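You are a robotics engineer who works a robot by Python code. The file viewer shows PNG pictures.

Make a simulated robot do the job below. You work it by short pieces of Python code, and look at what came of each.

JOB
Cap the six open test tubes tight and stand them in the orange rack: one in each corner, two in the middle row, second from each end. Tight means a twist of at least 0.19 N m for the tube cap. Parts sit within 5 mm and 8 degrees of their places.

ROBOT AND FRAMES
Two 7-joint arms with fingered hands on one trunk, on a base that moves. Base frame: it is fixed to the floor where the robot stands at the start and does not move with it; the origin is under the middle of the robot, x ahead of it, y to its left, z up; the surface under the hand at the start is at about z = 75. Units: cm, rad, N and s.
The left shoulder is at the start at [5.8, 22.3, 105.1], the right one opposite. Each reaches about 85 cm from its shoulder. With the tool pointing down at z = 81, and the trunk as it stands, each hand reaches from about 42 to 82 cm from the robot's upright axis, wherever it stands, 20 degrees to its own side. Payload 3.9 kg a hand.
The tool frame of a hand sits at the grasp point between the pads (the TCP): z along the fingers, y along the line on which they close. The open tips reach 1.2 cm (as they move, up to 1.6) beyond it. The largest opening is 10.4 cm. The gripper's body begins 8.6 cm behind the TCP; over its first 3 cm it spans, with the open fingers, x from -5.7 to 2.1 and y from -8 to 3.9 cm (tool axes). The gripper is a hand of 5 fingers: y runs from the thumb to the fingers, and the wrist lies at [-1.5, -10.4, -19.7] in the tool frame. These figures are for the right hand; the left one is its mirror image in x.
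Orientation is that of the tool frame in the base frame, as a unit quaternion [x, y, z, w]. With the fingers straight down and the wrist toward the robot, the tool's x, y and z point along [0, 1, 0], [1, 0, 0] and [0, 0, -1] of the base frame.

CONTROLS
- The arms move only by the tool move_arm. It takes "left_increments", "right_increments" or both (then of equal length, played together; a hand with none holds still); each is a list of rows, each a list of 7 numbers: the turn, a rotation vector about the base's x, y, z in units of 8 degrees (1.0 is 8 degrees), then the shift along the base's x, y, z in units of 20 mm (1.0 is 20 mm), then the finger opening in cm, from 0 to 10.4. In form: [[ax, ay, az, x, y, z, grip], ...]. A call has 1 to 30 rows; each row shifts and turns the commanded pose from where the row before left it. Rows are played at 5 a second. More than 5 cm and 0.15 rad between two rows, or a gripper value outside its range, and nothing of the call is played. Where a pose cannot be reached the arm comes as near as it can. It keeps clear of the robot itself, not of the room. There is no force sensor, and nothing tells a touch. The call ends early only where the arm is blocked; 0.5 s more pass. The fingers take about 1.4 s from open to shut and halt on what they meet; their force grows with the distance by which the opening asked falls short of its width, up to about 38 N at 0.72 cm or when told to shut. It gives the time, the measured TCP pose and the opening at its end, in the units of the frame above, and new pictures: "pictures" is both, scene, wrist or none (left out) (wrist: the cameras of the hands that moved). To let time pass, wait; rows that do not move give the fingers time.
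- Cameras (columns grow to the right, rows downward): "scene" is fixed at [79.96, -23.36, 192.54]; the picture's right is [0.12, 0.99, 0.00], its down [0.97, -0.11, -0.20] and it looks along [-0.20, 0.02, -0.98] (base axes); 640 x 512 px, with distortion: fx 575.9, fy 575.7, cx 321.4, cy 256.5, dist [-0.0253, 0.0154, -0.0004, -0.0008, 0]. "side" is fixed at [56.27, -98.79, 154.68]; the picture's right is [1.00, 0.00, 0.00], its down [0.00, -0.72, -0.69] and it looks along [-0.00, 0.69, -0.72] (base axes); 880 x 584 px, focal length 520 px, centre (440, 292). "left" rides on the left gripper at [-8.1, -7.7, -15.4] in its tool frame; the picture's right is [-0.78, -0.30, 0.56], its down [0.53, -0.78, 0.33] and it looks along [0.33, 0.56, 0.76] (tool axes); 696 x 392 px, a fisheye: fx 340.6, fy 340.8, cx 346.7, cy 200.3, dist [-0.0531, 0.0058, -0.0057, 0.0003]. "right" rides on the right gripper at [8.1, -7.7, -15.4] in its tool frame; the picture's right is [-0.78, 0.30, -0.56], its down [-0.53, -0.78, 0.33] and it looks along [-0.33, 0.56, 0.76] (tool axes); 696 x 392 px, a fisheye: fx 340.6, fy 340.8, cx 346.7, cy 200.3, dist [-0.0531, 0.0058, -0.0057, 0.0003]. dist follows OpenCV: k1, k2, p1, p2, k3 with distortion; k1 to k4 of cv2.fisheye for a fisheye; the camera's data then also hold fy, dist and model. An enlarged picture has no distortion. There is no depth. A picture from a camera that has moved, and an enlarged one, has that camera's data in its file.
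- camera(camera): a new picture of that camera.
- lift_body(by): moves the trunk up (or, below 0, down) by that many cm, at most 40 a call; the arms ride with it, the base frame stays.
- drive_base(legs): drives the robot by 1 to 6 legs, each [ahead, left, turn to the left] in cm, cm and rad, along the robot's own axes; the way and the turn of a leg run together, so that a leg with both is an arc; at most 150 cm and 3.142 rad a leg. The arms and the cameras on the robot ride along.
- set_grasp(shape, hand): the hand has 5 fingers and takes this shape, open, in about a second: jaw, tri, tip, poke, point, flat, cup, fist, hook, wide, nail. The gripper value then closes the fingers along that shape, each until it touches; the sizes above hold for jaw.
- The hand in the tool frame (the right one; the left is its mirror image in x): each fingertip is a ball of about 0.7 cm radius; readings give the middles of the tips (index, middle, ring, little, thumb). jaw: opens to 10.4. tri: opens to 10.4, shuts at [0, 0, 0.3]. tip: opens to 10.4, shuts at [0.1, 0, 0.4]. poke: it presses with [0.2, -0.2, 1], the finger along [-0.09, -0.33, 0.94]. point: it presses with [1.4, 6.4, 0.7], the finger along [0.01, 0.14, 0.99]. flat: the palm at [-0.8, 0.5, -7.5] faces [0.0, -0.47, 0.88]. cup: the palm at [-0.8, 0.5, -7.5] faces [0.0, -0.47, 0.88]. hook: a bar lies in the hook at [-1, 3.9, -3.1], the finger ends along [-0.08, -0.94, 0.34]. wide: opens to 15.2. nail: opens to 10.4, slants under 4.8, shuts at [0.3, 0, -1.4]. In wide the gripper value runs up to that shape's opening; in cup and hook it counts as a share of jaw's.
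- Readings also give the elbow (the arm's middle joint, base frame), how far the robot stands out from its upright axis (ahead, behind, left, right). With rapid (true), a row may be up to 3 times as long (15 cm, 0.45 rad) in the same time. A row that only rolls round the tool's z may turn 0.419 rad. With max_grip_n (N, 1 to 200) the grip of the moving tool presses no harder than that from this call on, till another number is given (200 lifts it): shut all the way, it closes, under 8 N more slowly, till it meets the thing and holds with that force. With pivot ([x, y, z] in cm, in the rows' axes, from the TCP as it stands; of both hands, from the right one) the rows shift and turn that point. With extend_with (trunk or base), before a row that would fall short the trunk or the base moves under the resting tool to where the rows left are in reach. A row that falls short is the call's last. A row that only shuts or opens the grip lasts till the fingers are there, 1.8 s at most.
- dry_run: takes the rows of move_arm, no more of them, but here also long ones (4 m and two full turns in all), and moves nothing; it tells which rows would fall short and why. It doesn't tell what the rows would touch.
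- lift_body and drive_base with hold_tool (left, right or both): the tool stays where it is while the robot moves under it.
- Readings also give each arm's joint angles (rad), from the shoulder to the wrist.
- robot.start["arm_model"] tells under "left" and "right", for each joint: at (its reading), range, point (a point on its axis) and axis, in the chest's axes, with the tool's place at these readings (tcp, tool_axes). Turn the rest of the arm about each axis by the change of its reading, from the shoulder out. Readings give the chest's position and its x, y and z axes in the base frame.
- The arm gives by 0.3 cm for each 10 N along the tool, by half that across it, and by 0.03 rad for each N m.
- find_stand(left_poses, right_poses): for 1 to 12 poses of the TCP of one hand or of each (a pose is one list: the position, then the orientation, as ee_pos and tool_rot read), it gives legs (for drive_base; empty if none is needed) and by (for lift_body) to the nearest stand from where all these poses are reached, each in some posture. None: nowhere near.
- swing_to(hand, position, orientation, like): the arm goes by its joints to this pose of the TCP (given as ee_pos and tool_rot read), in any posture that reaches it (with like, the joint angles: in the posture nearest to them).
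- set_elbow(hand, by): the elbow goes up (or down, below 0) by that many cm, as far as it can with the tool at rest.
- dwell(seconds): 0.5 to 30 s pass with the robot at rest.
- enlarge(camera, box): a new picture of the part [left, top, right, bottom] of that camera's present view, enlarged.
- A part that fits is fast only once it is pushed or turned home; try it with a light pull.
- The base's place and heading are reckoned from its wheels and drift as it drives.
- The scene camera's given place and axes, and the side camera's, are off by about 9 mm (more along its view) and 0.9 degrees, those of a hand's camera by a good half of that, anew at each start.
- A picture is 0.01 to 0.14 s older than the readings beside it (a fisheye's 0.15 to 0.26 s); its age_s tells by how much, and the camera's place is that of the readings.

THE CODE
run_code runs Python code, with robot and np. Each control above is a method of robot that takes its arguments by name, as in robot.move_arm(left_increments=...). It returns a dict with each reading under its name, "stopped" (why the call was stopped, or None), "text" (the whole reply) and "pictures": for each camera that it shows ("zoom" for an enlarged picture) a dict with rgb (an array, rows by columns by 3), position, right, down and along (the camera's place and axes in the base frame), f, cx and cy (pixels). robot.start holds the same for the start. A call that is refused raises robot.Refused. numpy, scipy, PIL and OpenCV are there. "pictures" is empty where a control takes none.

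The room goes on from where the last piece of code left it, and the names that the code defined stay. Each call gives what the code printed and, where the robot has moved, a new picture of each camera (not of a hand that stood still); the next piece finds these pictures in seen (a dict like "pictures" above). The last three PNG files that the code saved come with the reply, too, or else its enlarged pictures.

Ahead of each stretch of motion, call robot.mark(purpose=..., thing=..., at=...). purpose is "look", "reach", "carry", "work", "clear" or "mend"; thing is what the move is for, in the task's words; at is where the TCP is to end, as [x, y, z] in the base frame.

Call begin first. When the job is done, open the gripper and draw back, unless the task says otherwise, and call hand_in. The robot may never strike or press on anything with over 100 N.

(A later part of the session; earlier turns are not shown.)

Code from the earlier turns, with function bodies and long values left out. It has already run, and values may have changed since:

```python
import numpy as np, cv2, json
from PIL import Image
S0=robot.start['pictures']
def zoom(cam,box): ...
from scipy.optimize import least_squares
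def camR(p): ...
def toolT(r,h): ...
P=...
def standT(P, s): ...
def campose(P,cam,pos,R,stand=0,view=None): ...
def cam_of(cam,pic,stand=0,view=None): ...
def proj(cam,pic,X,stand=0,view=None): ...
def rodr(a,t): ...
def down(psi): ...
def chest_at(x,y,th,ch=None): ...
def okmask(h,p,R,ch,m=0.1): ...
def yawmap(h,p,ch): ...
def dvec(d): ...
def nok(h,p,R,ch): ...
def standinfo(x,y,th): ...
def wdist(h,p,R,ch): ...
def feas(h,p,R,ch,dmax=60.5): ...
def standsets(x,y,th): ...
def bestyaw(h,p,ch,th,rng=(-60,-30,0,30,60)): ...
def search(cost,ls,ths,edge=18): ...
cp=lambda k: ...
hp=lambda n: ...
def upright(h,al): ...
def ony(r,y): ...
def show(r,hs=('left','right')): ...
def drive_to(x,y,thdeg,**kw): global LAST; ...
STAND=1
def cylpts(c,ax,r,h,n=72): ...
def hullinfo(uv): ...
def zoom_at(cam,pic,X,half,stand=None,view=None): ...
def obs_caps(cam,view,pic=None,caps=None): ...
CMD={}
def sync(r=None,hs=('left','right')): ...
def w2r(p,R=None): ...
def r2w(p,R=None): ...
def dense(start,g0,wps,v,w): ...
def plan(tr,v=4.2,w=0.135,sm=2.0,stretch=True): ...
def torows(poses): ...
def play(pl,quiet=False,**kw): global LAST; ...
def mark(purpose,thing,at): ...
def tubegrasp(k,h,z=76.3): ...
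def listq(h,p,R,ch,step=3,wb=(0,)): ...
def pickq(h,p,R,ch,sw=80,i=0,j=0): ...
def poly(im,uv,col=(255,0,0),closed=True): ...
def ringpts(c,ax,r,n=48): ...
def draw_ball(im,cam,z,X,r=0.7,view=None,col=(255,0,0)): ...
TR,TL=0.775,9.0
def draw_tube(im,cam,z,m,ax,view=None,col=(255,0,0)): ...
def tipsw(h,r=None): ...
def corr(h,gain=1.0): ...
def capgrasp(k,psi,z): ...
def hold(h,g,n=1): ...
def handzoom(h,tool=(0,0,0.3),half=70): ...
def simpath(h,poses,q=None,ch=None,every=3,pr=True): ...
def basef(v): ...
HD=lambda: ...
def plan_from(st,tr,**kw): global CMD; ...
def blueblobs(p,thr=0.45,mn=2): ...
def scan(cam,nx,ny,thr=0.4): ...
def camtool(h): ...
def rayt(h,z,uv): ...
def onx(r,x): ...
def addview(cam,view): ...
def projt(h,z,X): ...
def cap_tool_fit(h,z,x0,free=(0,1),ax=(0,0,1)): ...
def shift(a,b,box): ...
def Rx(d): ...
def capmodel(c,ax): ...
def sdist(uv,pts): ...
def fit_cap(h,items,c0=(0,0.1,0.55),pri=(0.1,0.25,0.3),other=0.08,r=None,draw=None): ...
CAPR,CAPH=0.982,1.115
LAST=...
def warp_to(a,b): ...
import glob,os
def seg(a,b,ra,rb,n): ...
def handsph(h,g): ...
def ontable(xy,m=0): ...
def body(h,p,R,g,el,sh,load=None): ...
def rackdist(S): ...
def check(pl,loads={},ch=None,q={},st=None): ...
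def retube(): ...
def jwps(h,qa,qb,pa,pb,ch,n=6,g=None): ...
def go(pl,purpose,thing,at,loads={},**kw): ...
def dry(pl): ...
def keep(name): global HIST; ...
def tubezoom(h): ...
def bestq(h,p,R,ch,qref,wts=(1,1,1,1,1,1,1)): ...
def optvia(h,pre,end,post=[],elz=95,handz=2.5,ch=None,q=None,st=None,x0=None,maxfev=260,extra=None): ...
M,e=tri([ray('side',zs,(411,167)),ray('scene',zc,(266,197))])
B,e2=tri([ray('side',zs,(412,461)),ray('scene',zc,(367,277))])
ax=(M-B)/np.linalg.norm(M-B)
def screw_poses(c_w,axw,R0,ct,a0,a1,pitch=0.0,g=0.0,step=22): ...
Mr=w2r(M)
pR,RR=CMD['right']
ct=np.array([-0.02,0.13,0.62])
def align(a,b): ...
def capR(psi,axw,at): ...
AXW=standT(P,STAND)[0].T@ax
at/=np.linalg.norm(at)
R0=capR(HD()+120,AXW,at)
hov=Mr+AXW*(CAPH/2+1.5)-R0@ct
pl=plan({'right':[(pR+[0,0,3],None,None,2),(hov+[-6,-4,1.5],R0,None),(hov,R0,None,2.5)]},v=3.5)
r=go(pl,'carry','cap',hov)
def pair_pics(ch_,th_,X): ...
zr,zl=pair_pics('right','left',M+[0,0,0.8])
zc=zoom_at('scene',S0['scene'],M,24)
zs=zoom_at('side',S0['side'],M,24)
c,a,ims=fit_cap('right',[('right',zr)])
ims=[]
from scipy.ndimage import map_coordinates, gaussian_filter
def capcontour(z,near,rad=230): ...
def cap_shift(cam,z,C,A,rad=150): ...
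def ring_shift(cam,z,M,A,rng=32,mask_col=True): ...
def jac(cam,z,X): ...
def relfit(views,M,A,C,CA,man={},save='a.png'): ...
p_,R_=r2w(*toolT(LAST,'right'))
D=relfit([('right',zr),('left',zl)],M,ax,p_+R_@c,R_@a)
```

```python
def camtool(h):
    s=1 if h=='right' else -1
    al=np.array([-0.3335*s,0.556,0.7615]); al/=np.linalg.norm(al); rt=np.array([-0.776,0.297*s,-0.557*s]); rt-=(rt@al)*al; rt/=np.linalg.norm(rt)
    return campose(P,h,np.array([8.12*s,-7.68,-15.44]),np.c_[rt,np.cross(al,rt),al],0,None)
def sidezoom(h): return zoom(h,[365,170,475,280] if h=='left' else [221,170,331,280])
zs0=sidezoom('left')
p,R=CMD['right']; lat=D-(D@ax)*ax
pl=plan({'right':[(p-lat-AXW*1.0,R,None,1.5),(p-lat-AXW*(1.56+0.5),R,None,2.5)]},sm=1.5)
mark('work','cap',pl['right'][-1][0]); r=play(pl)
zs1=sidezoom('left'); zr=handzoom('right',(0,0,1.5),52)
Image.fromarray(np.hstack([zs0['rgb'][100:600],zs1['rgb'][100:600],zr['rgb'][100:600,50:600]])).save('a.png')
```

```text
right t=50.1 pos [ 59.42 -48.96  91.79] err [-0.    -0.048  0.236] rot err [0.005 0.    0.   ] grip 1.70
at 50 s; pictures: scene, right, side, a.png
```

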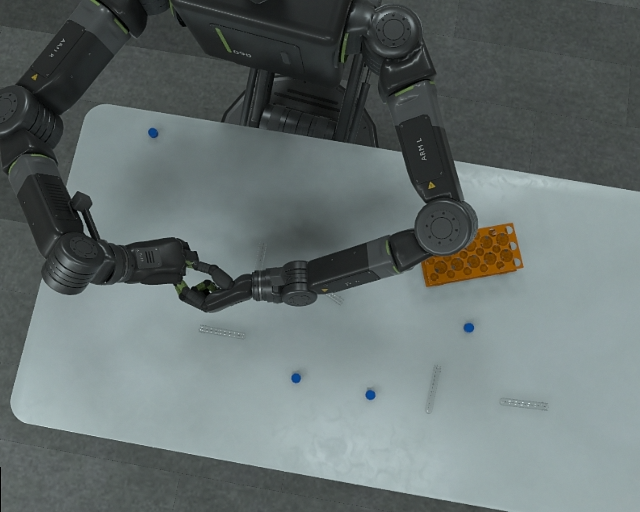

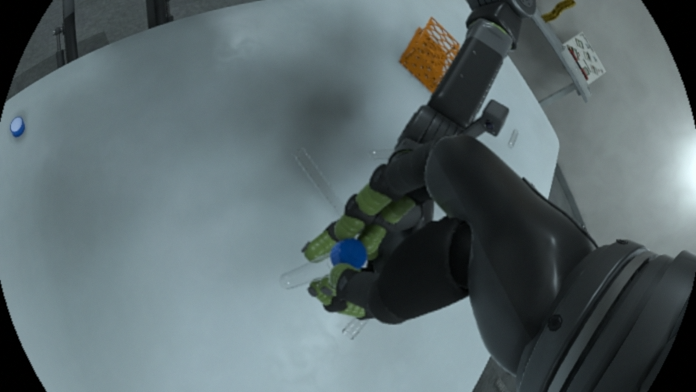

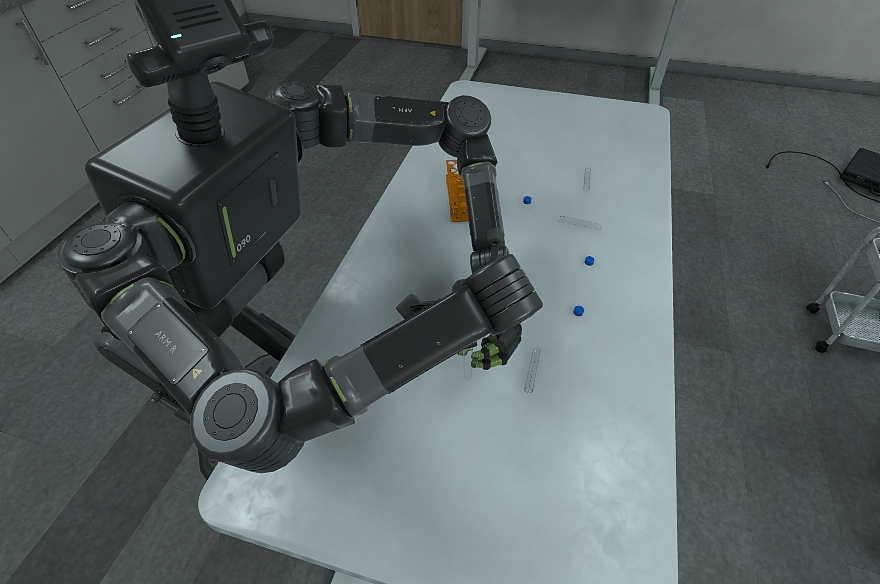

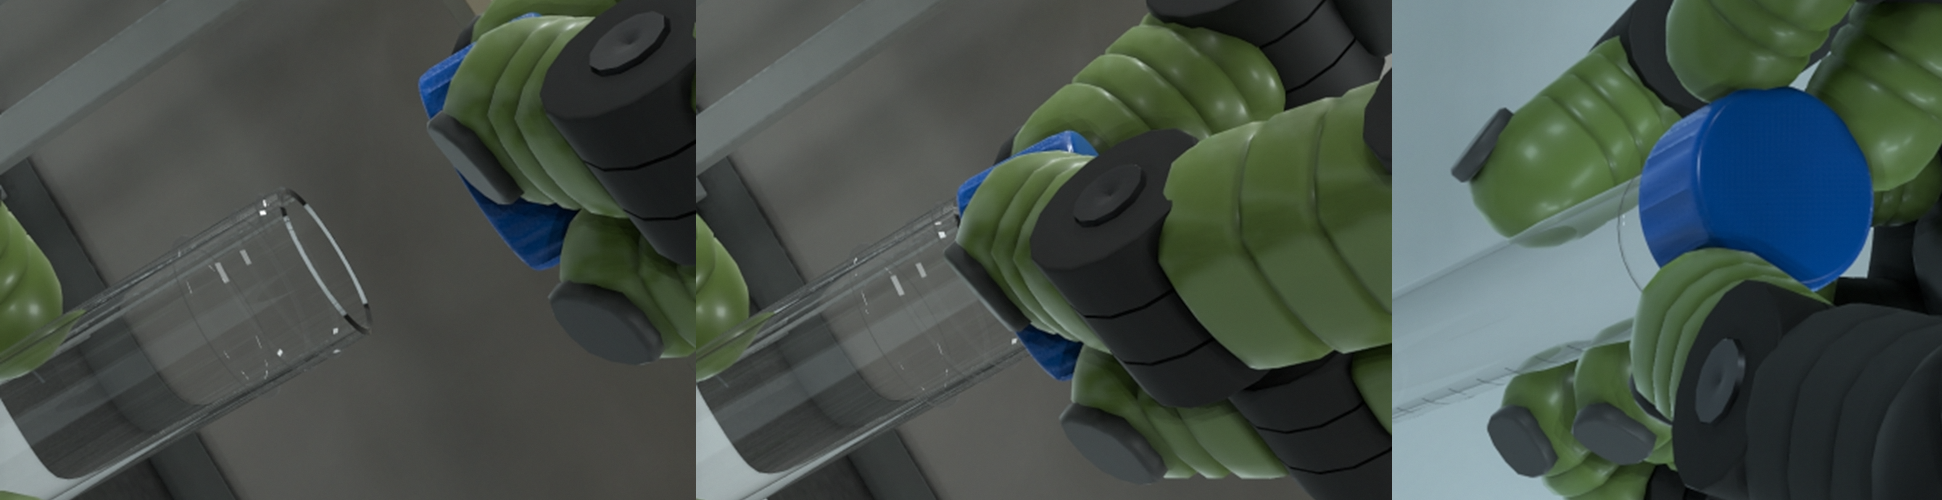

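```python
def enh(im,lo=1,hi=99.5):
    g=im.astype(float); a,b=np.percentile(g,[lo,hi]); return np.clip((g-a)/(b-a)*255,0,255).astype(np.uint8)
print('tube shift',shift(zs0,zs1,(200,340,270,400)),'finger',shift(zs0,zs1,(26,330,80,440)))
c,a,ims=fit_cap('right',[('right',zr)])
M1=M-ax*0.23
p_,R_=r2w(*toolT(LAST,'right')); Cw=p_+R_@c; Aw=R_@a
ims=[]
for cam,z in(('right',zr),('left',zs1)):
    s=cap_shift(cam,z,Cw,Aw); im=z['rgb'].copy(); print(cam,'cap shift',s,'rim px',proj(cam,z,Cw-Aw*CAPH/2,STAND)+s,'J',jac(cam,z,M1).round(0).tolist())
    # tube drawn as if centred under the cap with its mouth at the rim
    Mc=Cw-Aw*CAPH/2; pc,_=cam_of(cam,z,STAND); w=(Mc-pc)-((Mc-pc)@ax)*ax; d=np.linalg.norm(w); w/=d; sd=np.cross(ax,w)
    for sg in(1,-1):
        o=TR*(sg*sd*np.sqrt(1-(TR/d)**2)-w*TR/d)
        for t in np.arange(0.3,5,0.6): poly(im,proj(cam,z,np.array([Mc+o-ax*t,Mc+o-ax*(t+0.15)]),STAND)+s,(255,0,0),False)
    u=proj(cam,z,ringpts(Mc-ax*1.12,ax,0.8,36),STAND)+s
    for q in u: cv2.circle(im,tuple(np.round(q).astype(int)),1,(255,255,0),-1)
    x,y=(proj(cam,z,Mc,STAND)[0]+s).astype(int); x0=max(0,x-270); ims.append(cv2.resize(enh(im[y-150:y+200,x0:x0+380]),None,fx=2,fy=2,interpolation=cv2.INTER_CUBIC))
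Image.fromarray(np.hstack(ims)).save('a.png')
```

```text
tube shift (array([-20.9,  12. ], dtype=float32), 0.878) finger (array([-8.8,  2.7], dtype=float32), 0.975)
cap centre [-0.008  0.065  0.398] +- [0.055 0.059 0.101] tilt deg (x,y) [  8.2 -10.1] +- [2.7 3. ] shifts [0. 0.] cost 2.0
right cap shift [ -3.036 -12.51 ] rim px [[391.871 303.148]] J [[76.0, 44.0, 56.0], [62.0, -84.0, -18.0]]
left cap shift [-6.635 18.372] rim px [[306.533 385.693]] J [[-64.0, -4.0, 93.0], [-88.0, 38.0, -57.0]]
at 50 s; pictures: a.png
```

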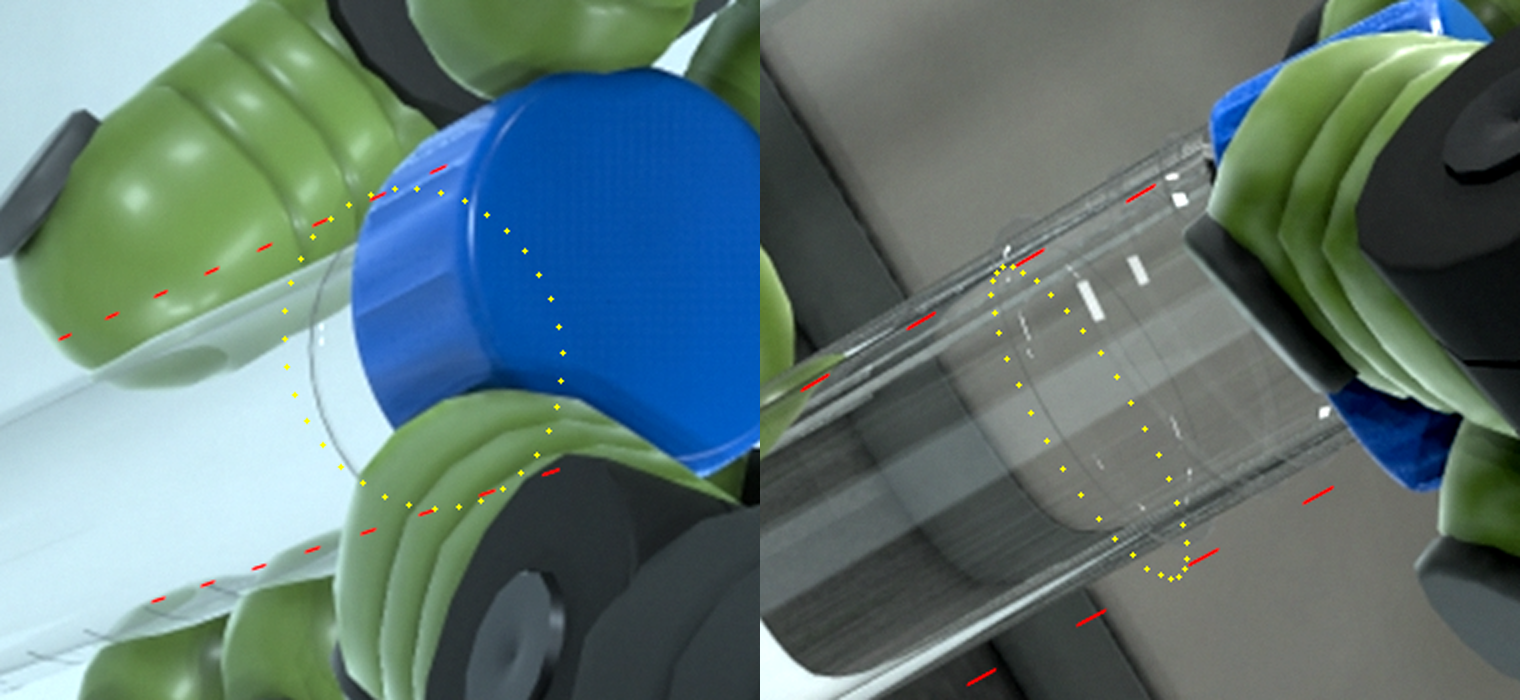

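```python
p,R=CMD['right']; dl=np.array([0.16,-0.02,0])
r=play({'right':[(p,R,0),(p+dl*0.7+AXW*0.2,R,0),(p+dl+AXW*0.2,R,0),(p+dl,R,0)]})
def snap(ch_='right',th_='left',save='a.png',prev=None):
    zs=sidezoom(th_); zr=zoom(ch_,[290,205,394,309] if ch_=='right' else [302,205,406,309])
    a=cv2.resize(enh(zs['rgb'][130:580,0:500] if th_=='left' else zs['rgb'][130:580,196:696]),None,fx=1.4,fy=1.4,interpolation=cv2.INTER_CUBIC)
    b=cv2.resize(enh(zr['rgb'][110:560,70:570] if ch_=='right' else zr['rgb'][110:560,126:626]),None,fx=1.4,fy=1.4,interpolation=cv2.INTER_CUBIC)
    Image.fromarray(np.hstack([a,b])).save(save); return zs,zr
zs2,zr2=snap()
print('tube shift',shift(zs0,zs2,(200,340,270,400)),'finger',shift(zs0,zs2,(26,330,80,440)),'cap hand',shift(zs1,zs2,(380,250,500,400)))
```

```text
right t=51.0 pos [ 59.6  -48.99  91.81] err [ 0.02  -0.058  0.256] rot err [ 0.003 -0.     0.002] grip 1.70
tube shift (array([-25. ,  11.2]), 0.504) finger (array([-11. ,  -1.9], dtype=float32), 0.946) cap hand (array([-11.2, -16.9], dtype=float32), 0.988)
at 51 s; pictures: scene, side, a.png
```

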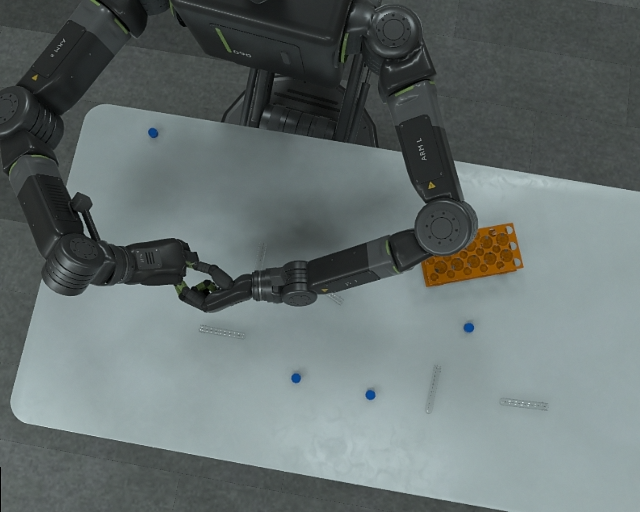

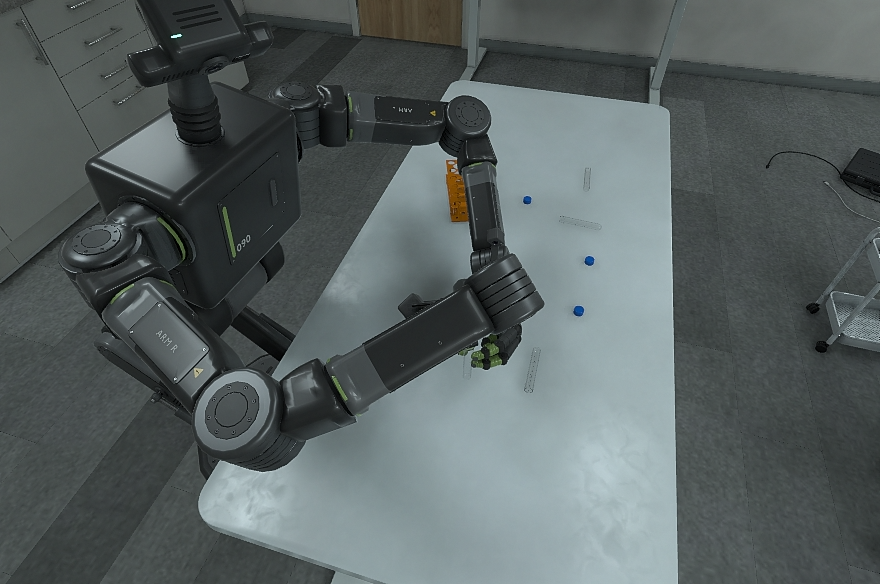

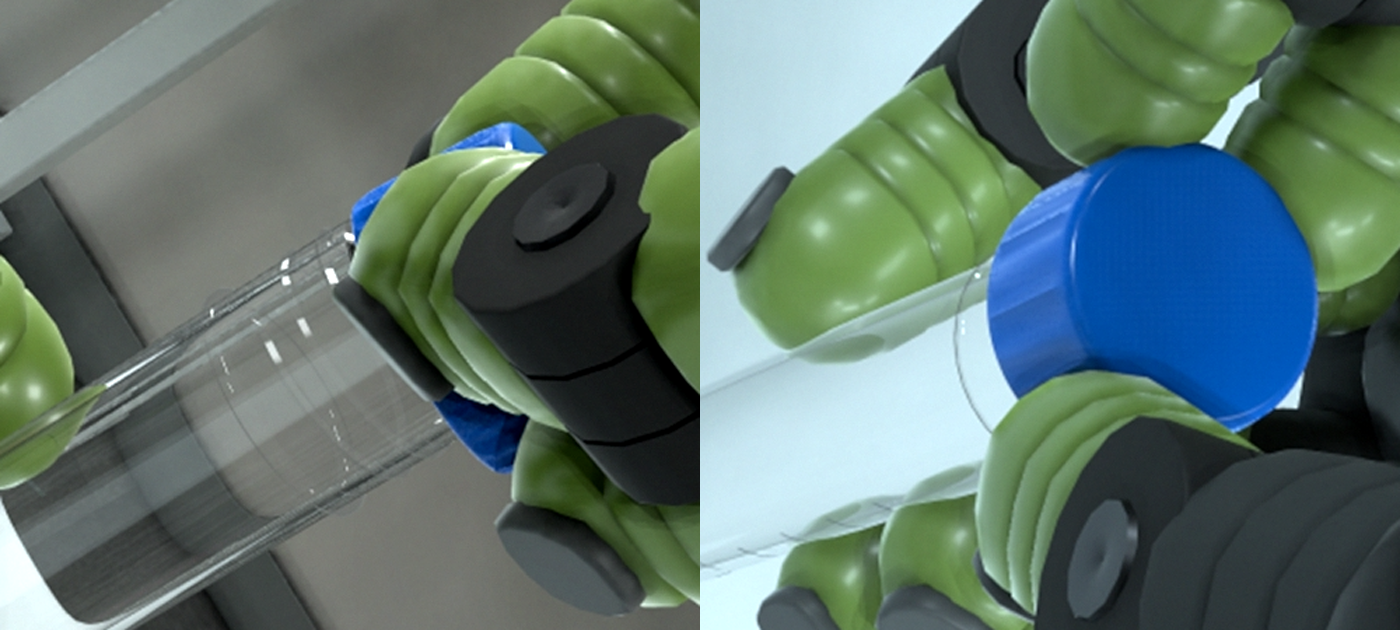

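```python
p,R=CMD['right']; mark('mend','cap',p+AXW*1.4)
r=play(plan({'right':[(p+AXW*1.4,R,None,2)]},sm=1.5))
zs3,zr3=snap(save='b.png')
c,a,ims=fit_cap('right',[('right',zr3)])
p_,R_=r2w(*toolT(LAST,'right')); D=relfit([('right',zr3),('left',zs3)],M-ax*0.15,ax,p_+R_@c,R_@a)
```

```text
right t=52.3 pos [ 59.45 -48.9   93.  ] err [-0.08   0.03   0.046] rot err [0.003 0.002 0.002] grip 1.70
cap centre [-0.028  0.073  0.504] +- [0.027 0.032 0.059] tilt deg (x,y) [-0.4 -0.5] +- [2.2 2.7] shifts [0. 0.] cost 4.3
right cap shift [2.8 6.3] ring shift [-27.5  32.5]
left cap shift [-1.8 15.5] ring shift [ 28.8 -29.8]
correction [ 0.109  0.631 -0.309] resid px [-12.5 -12.9  -4.9 -16. ] | rim - mouth [0.134 0.655 0.843] gap 0.84 lateral [0.164 0.654 0.005]
at 52 s; pictures: scene, right, side, b.png, a.png
```

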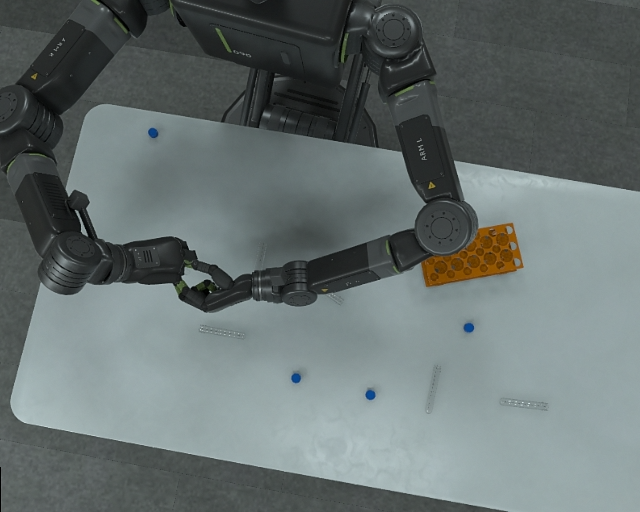

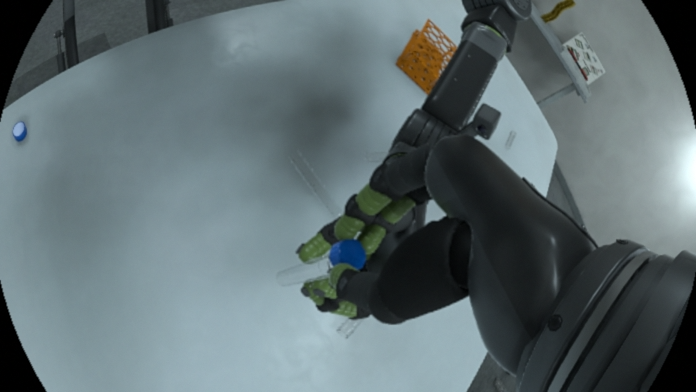

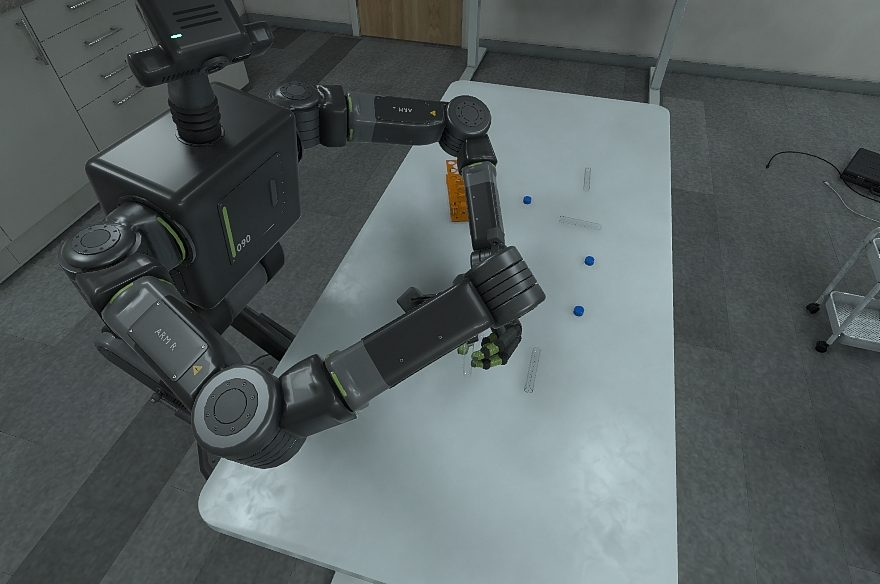

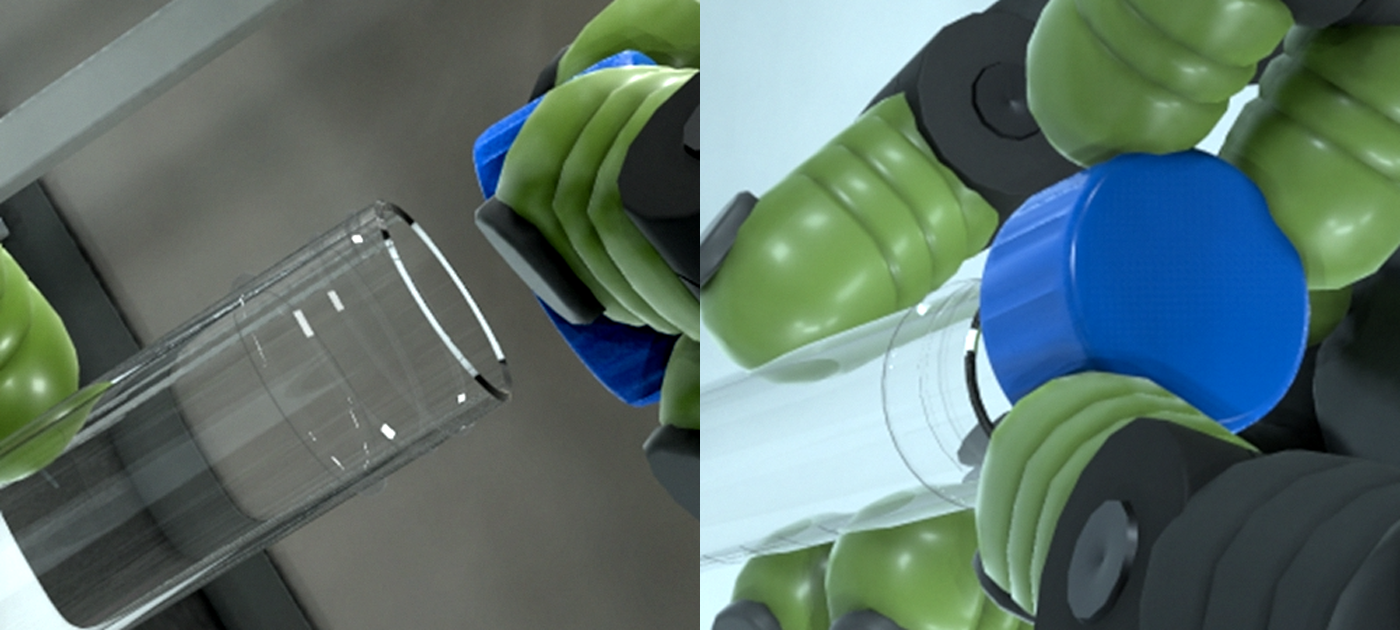

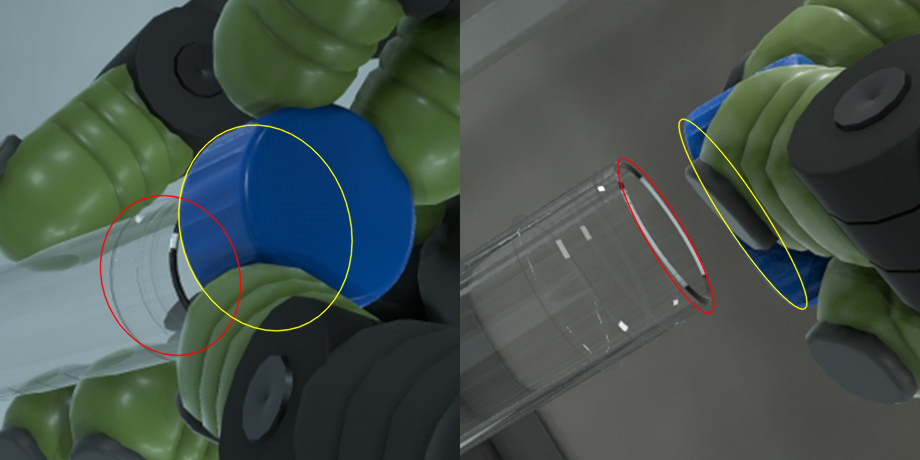

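```python
zs_=zoom_at('side',S0['side'],(M+B)/2,30); zc_=zoom_at('scene',S0['scene'],(M+B)/2,26); zw=handzoom('right',(0,0,5),70); zl_=tubezoom('left')
ims=[]
for cam,z in(('side',zs_),('scene',zc_),('right',zw)):
    im=enh(z['rgb']); draw_tube(im,cam,z,M,ax); ims.append(im)
Image.fromarray(np.hstack([ims[0][:,220:660],cv2.copyMakeBorder(ims[1][:,150:550],0,72,0,0,cv2.BORDER_CONSTANT),ims[2][56:640]])).save('a.png')
```

```text
at 52 s; pictures: a.png
```

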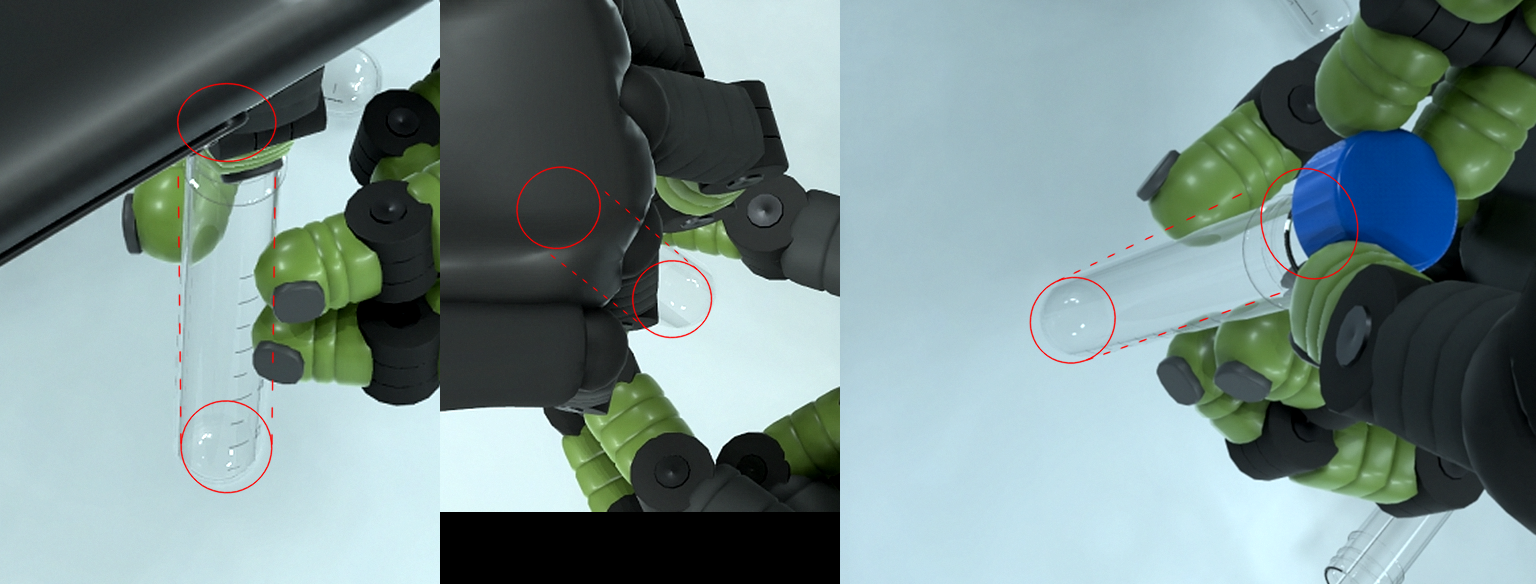

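```python
def dark_ring(cam,z,M,A,rng=48):
    im=z['rgb'].astype(float); g=gaussian_filter(im.mean(-1),0.8)
    bad=(((im[...,2]-im[...,0]>0.42*im[...,2])&(im[...,2]>35))|((im[...,1]>im[...,2]+14)&(im[...,1]>im[...,0]+10))).astype(np.uint8); bad=cv2.dilate(bad,np.ones((3,3))).astype(float)
    U=[proj(cam,z,ringpts(M,A,r,120),STAND) for r in(TR-0.04,TR+0.03,TR-0.11)]
    def sc(s):
        v=[map_coordinates(g,(u+s)[:,::-1].T,order=1) for u in U]; ok=map_coordinates(bad,(U[0]+s)[:,::-1].T,order=0)<.5
        return (np.maximum(np.minimum(v[1],v[2])-v[0],0)*ok).sum()
    v,a,b=max((sc(np.array([a,b])),a,b) for a in range(-rng,rng+1,2) for b in range(-rng,rng+1,2))
    v,a,b=max((sc(np.array([x,y])),x,y) for x in np.arange(a-3,a+3.1,.5) for y in np.arange(b-4,b+4.1,.5))
    return np.array([a,b])
ax=np.array([np.radians(-0.8),0,1]); ax/=np.linalg.norm(ax); M=M+[0.12,0,-0.05]
s=dark_ring('right',zr3,M,ax)
D=relfit([('right',zr3),('left',zs3)],M,ax,p_+R_@c,R_@a,man={('right','ring'):s})
```

```text
right cap shift [2.8 6.3] ring shift [26.  20.5]
left cap shift [-1.8 15.5] ring shift [ 22.8 -19.8]
correction [-0.132  0.146 -0.344] resid px [1.1 1.2 0.5 1.4] | rim - mouth [-0.221  0.169  0.708] gap 0.71 lateral [-0.211  0.169 -0.003]
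at 52 s; pictures: a.png
```

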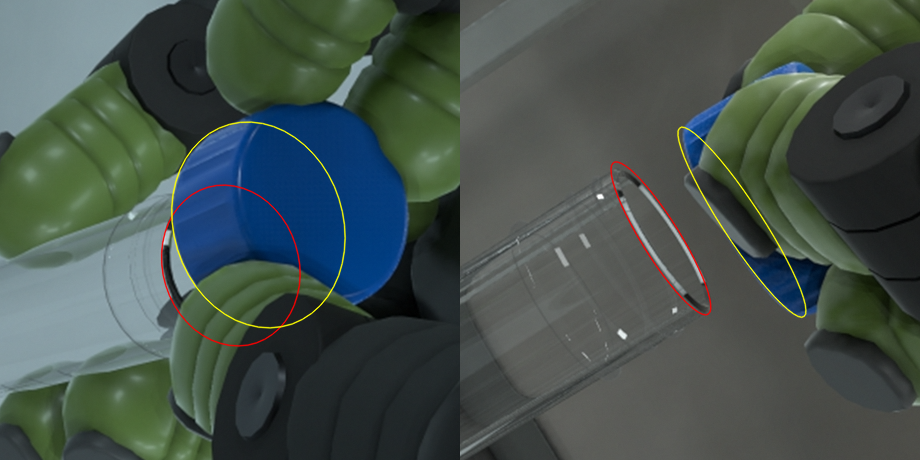

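```python
def line_score(z):
    im=z['rgb'].astype(float); g=gaussian_filter(im.mean(-1),0.7)
    bad=((im[...,2]-im[...,0]>0.42*im[...,2])&(im[...,2]>35)).astype(np.uint8); bad=cv2.dilate(bad,np.ones((7,7))).astype(float); return g,bad
def thin_sc(cam,z,gb,M,A,dep,r,s):
    g,bad=gb; u=proj(cam,z,ringpts(M-A*dep,A,r,120),STAND); t=np.roll(u,-1,0)-np.roll(u,1,0); n=np.c_[t[:,1],-t[:,0]]; n/=np.linalg.norm(n,axis=1)[:,None]
    def sc(s):
        v=[map_coordinates(g,(u+s+k*2.5*n)[:,::-1].T,order=1) for k in(0,1,-1)]; ok=map_coordinates(bad,(u+s)[:,::-1].T,order=0)<.5
        return (np.clip(np.minimum(v[1],v[2])-v[0],0,12)*ok).sum()
    return sc(s) if s is not None else sc
gb=line_score(zr3)
S=sorted([(thin_sc('right',zr3,gb,M,ax,d,r,s),round(d,2),round(r,2)) for d in np.arange(0.7,1.4,0.02) for r in np.arange(0.74,0.93,0.01)])[::-1]; print(S[:6])
COLD,COLR=S[0][1:]
def collar_ring(cam,z,M,A,rng=44):
    sc=thin_sc(cam,z,line_score(z),M,A,COLD,COLR,None)
    v,a,b=max((sc(np.array([a,b])),a,b) for a in np.arange(-rng,rng+1,1.5) for b in np.arange(-rng,rng+1,2.5))
    v,a,b=max((sc(np.array([x,y])),x,y) for x in np.arange(a-2,a+2.1,.5) for y in np.arange(b-3,b+3.1,.5))
    return np.array([a,b])
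print('collar',collar_ring('right',zr3,M,ax),'ring',s)
AXW=standT(P,STAND)[0].T@ax
p,R=CMD['right']; lat=D-(D@ax)*ax; R2=align(R@a,AXW)@R; q=p+R@c-R2@c-lat
mark('work','cap',q-AXW*1.2)
r=play({'right':[(p,R,0),(q-AXW*0.15,R2,0),(q-AXW*0.4,R2,0)]})
zs4,zr4=snap(save='b.png'); c,a,ims=fit_cap('right',[('right',zr4)],c0=c,pri=(.03,.03,.03))
p_,R_=r2w(*toolT(LAST,'right')); D=relfit([('right',zr4),('left',zs4)],M,ax,p_+R_@c,R_@a,man={('right','ring'):collar_ring('right',zr4,M,ax)})
```

```text
[(np.float64(196.47436397269962), np.float64(1.22), np.float64(0.74)), (np.float64(176.41313083676624), np.float64(0.94), np.float64(0.93)), (np.float64(166.9980198566601), np.float64(1.16), np.float64(0.78)), (np.float64(165.91816470204276), np.float64(1.18), np.float64(0.76)), (np.float64(164.9971400149094), np.float64(1.18), np.float64(0.77)), (np.float64(161.15582635981673), np.float64(1.2), np.float64(0.75))]
collar [23. 18.] ring [26.  20.5]
right t=53.1 pos [ 59.74 -49.17  92.54] err [ 0.001 -0.064 -0.015] rot err [-0.002  0.002  0.004] grip 1.70
cap centre [-0.036  0.07   0.512] +- [0.012 0.014 0.022] tilt deg (x,y) [ 0.4 -0.1] +- [1.9 1.8] shifts [0. 0.] cost 4.2
right cap shift [  6.  -18.6] ring shift [ 9.5 12. ]
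left cap shift [27.1  9.8] ring shift [ 21.5 -13.8]
correction [-0.157  0.249 -0.038] resid px [0.5 0.7 0.2 0.7] | rim - mouth [0.077 0.008 0.548] gap 0.55 lateral [0.085 0.008 0.001]
at 53 s; pictures: scene, right, side, b.png, a.png
```

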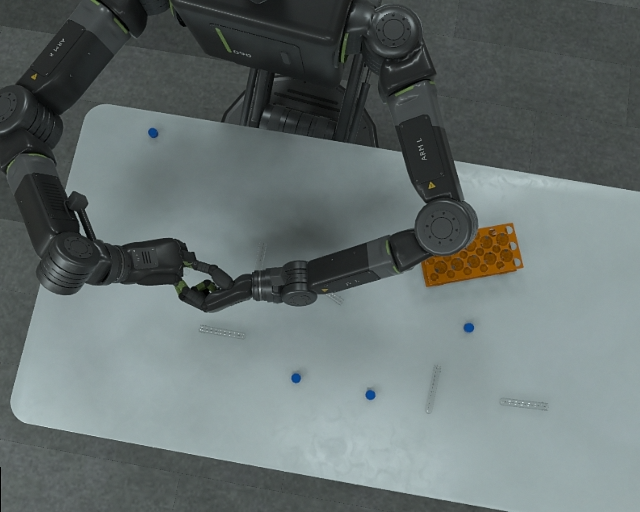

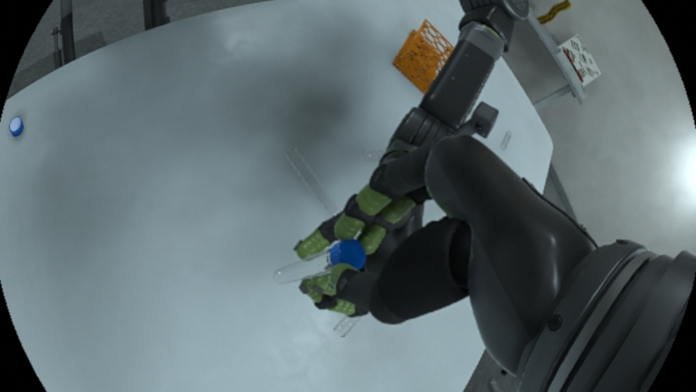

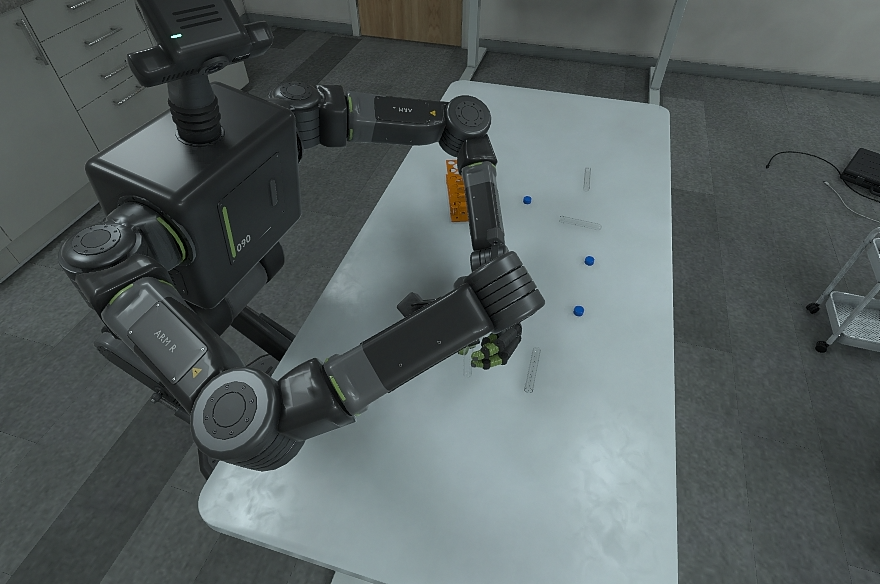

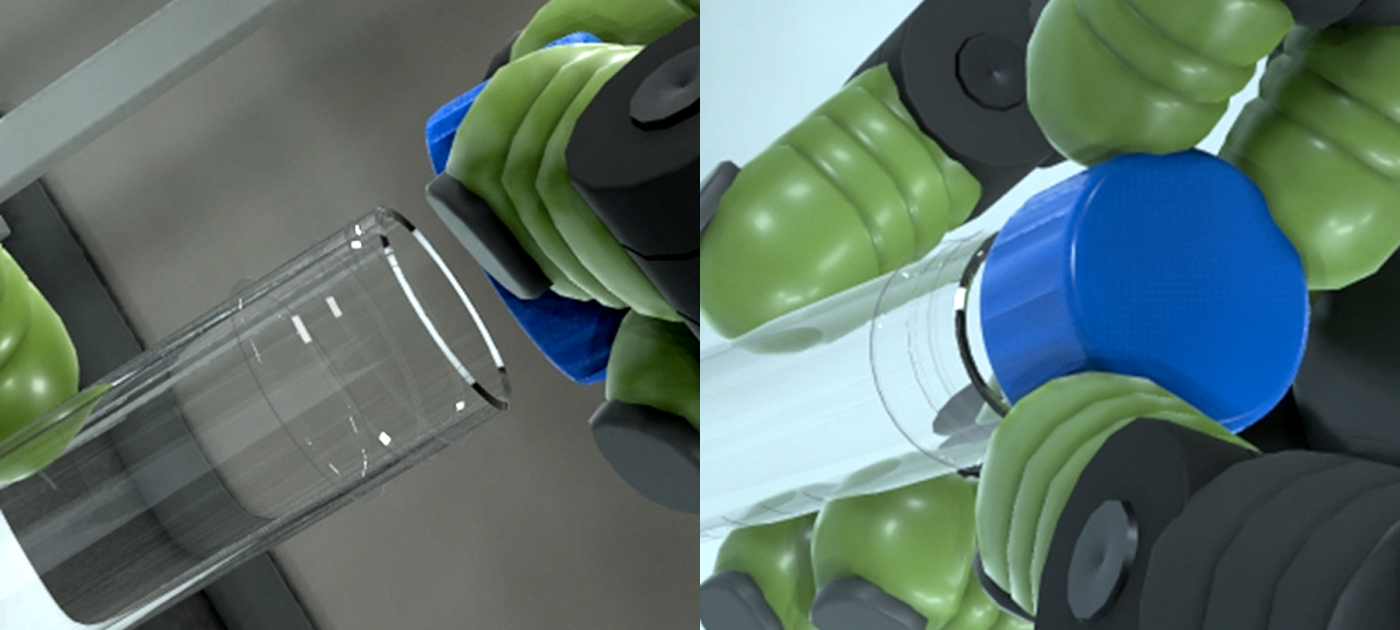

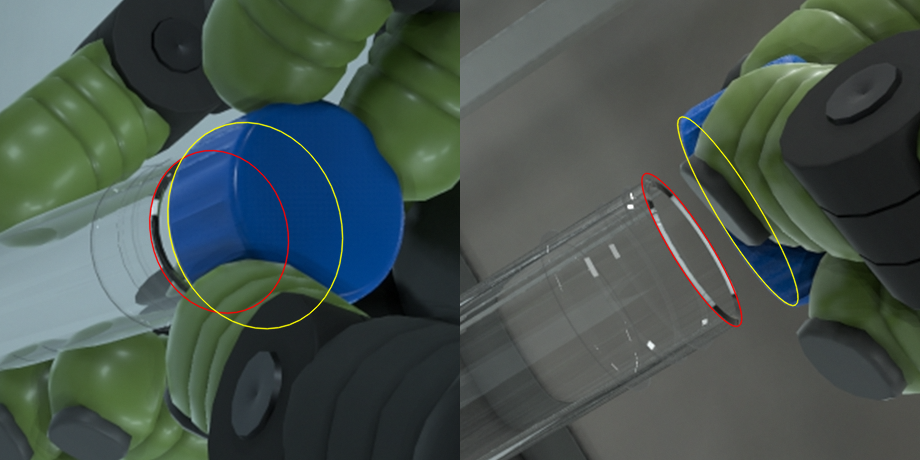

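```python
def step_align(D,dz,gain=1.0,h='right'):
    p,R=CMD[h]; lat=(D-(D@ax)*ax)*gain; return play({h:[(p,R,0),(p-lat-AXW*dz*0.5,R,0),(p-lat-AXW*dz,R,0)]})
def measure(h='right',t='left',c0=None):
    global c,a
    zs,zr=snap(h,t,save='b.png'); c,a,ims=fit_cap(h,[(h,zr)],c0=c,pri=(.03,.03,.03)); os.remove('b.png')
    p_,R_=r2w(*toolT(LAST,h)); s1=collar_ring(h,zr,M,ax); print('collar',s1,'dark ring',dark_ring(h,zr,M,ax))
    return relfit([(h,zr),(t,zs)],M,ax,p_+R_@c,R_@a,man={(h,'ring'):s1+[1.5,1]}),zs,zr
r=step_align(D,0.32); D,zs5,zr5=measure()
```

```text
right t=53.9 pos [ 59.68 -49.21  92.4 ] err [ 0.022 -0.096  0.166] rot err [-0.002  0.002  0.004] grip 1.70
cap centre [-0.038  0.072  0.513] +- [0.011 0.014 0.024] tilt deg (x,y) [ 1.  -1.4] +- [2.1 2.4] shifts [0. 0.] cost 2.2
collar [ 4.  25.5] dark ring [  3.  -15.5]
right cap shift [-13.6   6.2] ring shift [ 5.5 26.5]
left cap shift [ 8.  21.3] ring shift [ 22.2 -10.8]
correction [-0.151  0.179 -0.245] resid px [1.1 1.1 0.5 1.3] | rim - mouth [ 0.029 -0.088  0.2  ] gap 0.20 lateral [ 0.032 -0.088  0.   ]
at 54 s; pictures: scene, right, side, a.png
```

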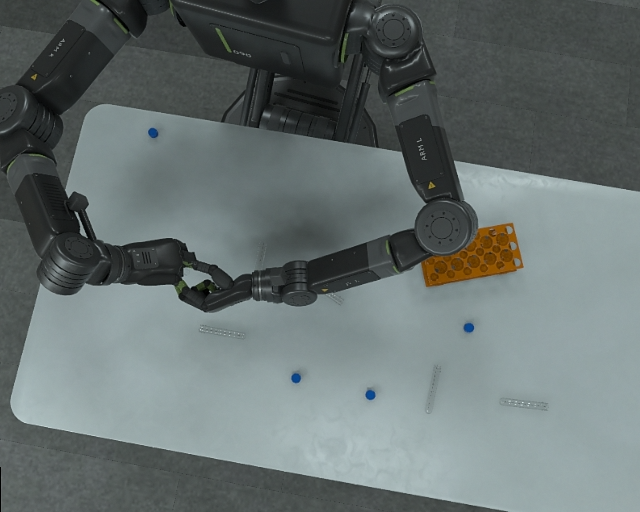

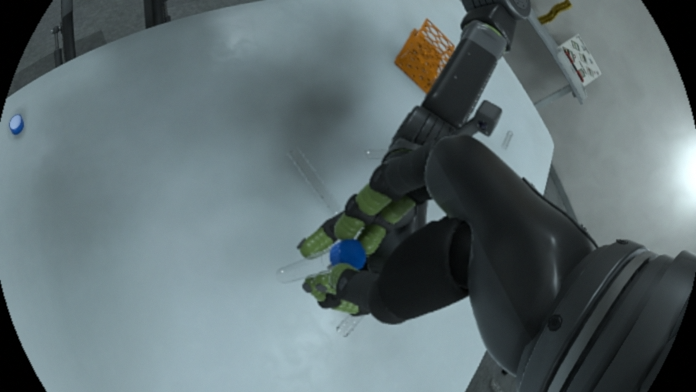

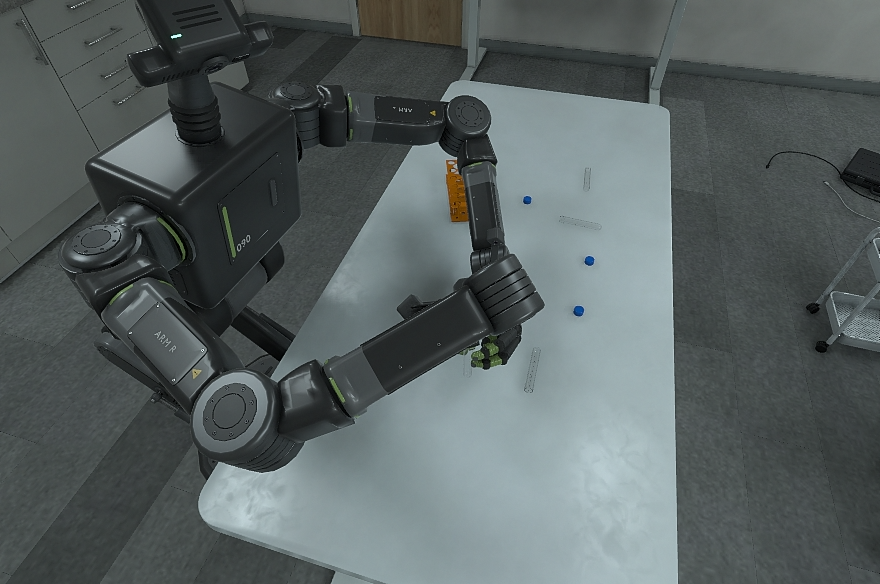

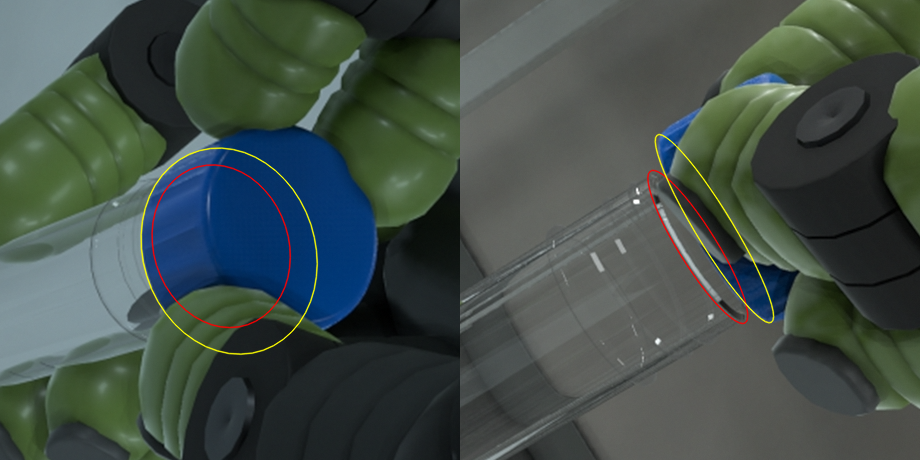

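```python
p,R=CMD['right']; lat=(D-(D@ax)*ax)*0.85
r=play({'right':[(p,R,0),(p-lat-AXW*0.08,R,0),(p-lat-AXW*0.25,R,0),(p-lat-AXW*0.5,R,0)]})
zs6,zr6=snap()
print('tube shift',shift(zs5,zs6,(190,335,260,395)),'finger',shift(zs5,zs6,(26,330,80,440)),'cap hand',shift(zs5,zs6,(400,230,500,380)))
```

```text
right t=54.8 pos [ 59.5  -49.12  91.84] err [-0.138 -0.081  0.106] rot err [-0.     0.004  0.   ] grip 1.70
tube shift (array([-4. ,  5.6], dtype=float32), 0.958) finger (array([0.3, 0.9], dtype=float32), 0.986) cap hand (array([-25. ,  24.5]), 0.734)
at 55 s; pictures: scene, right, side, a.png
```

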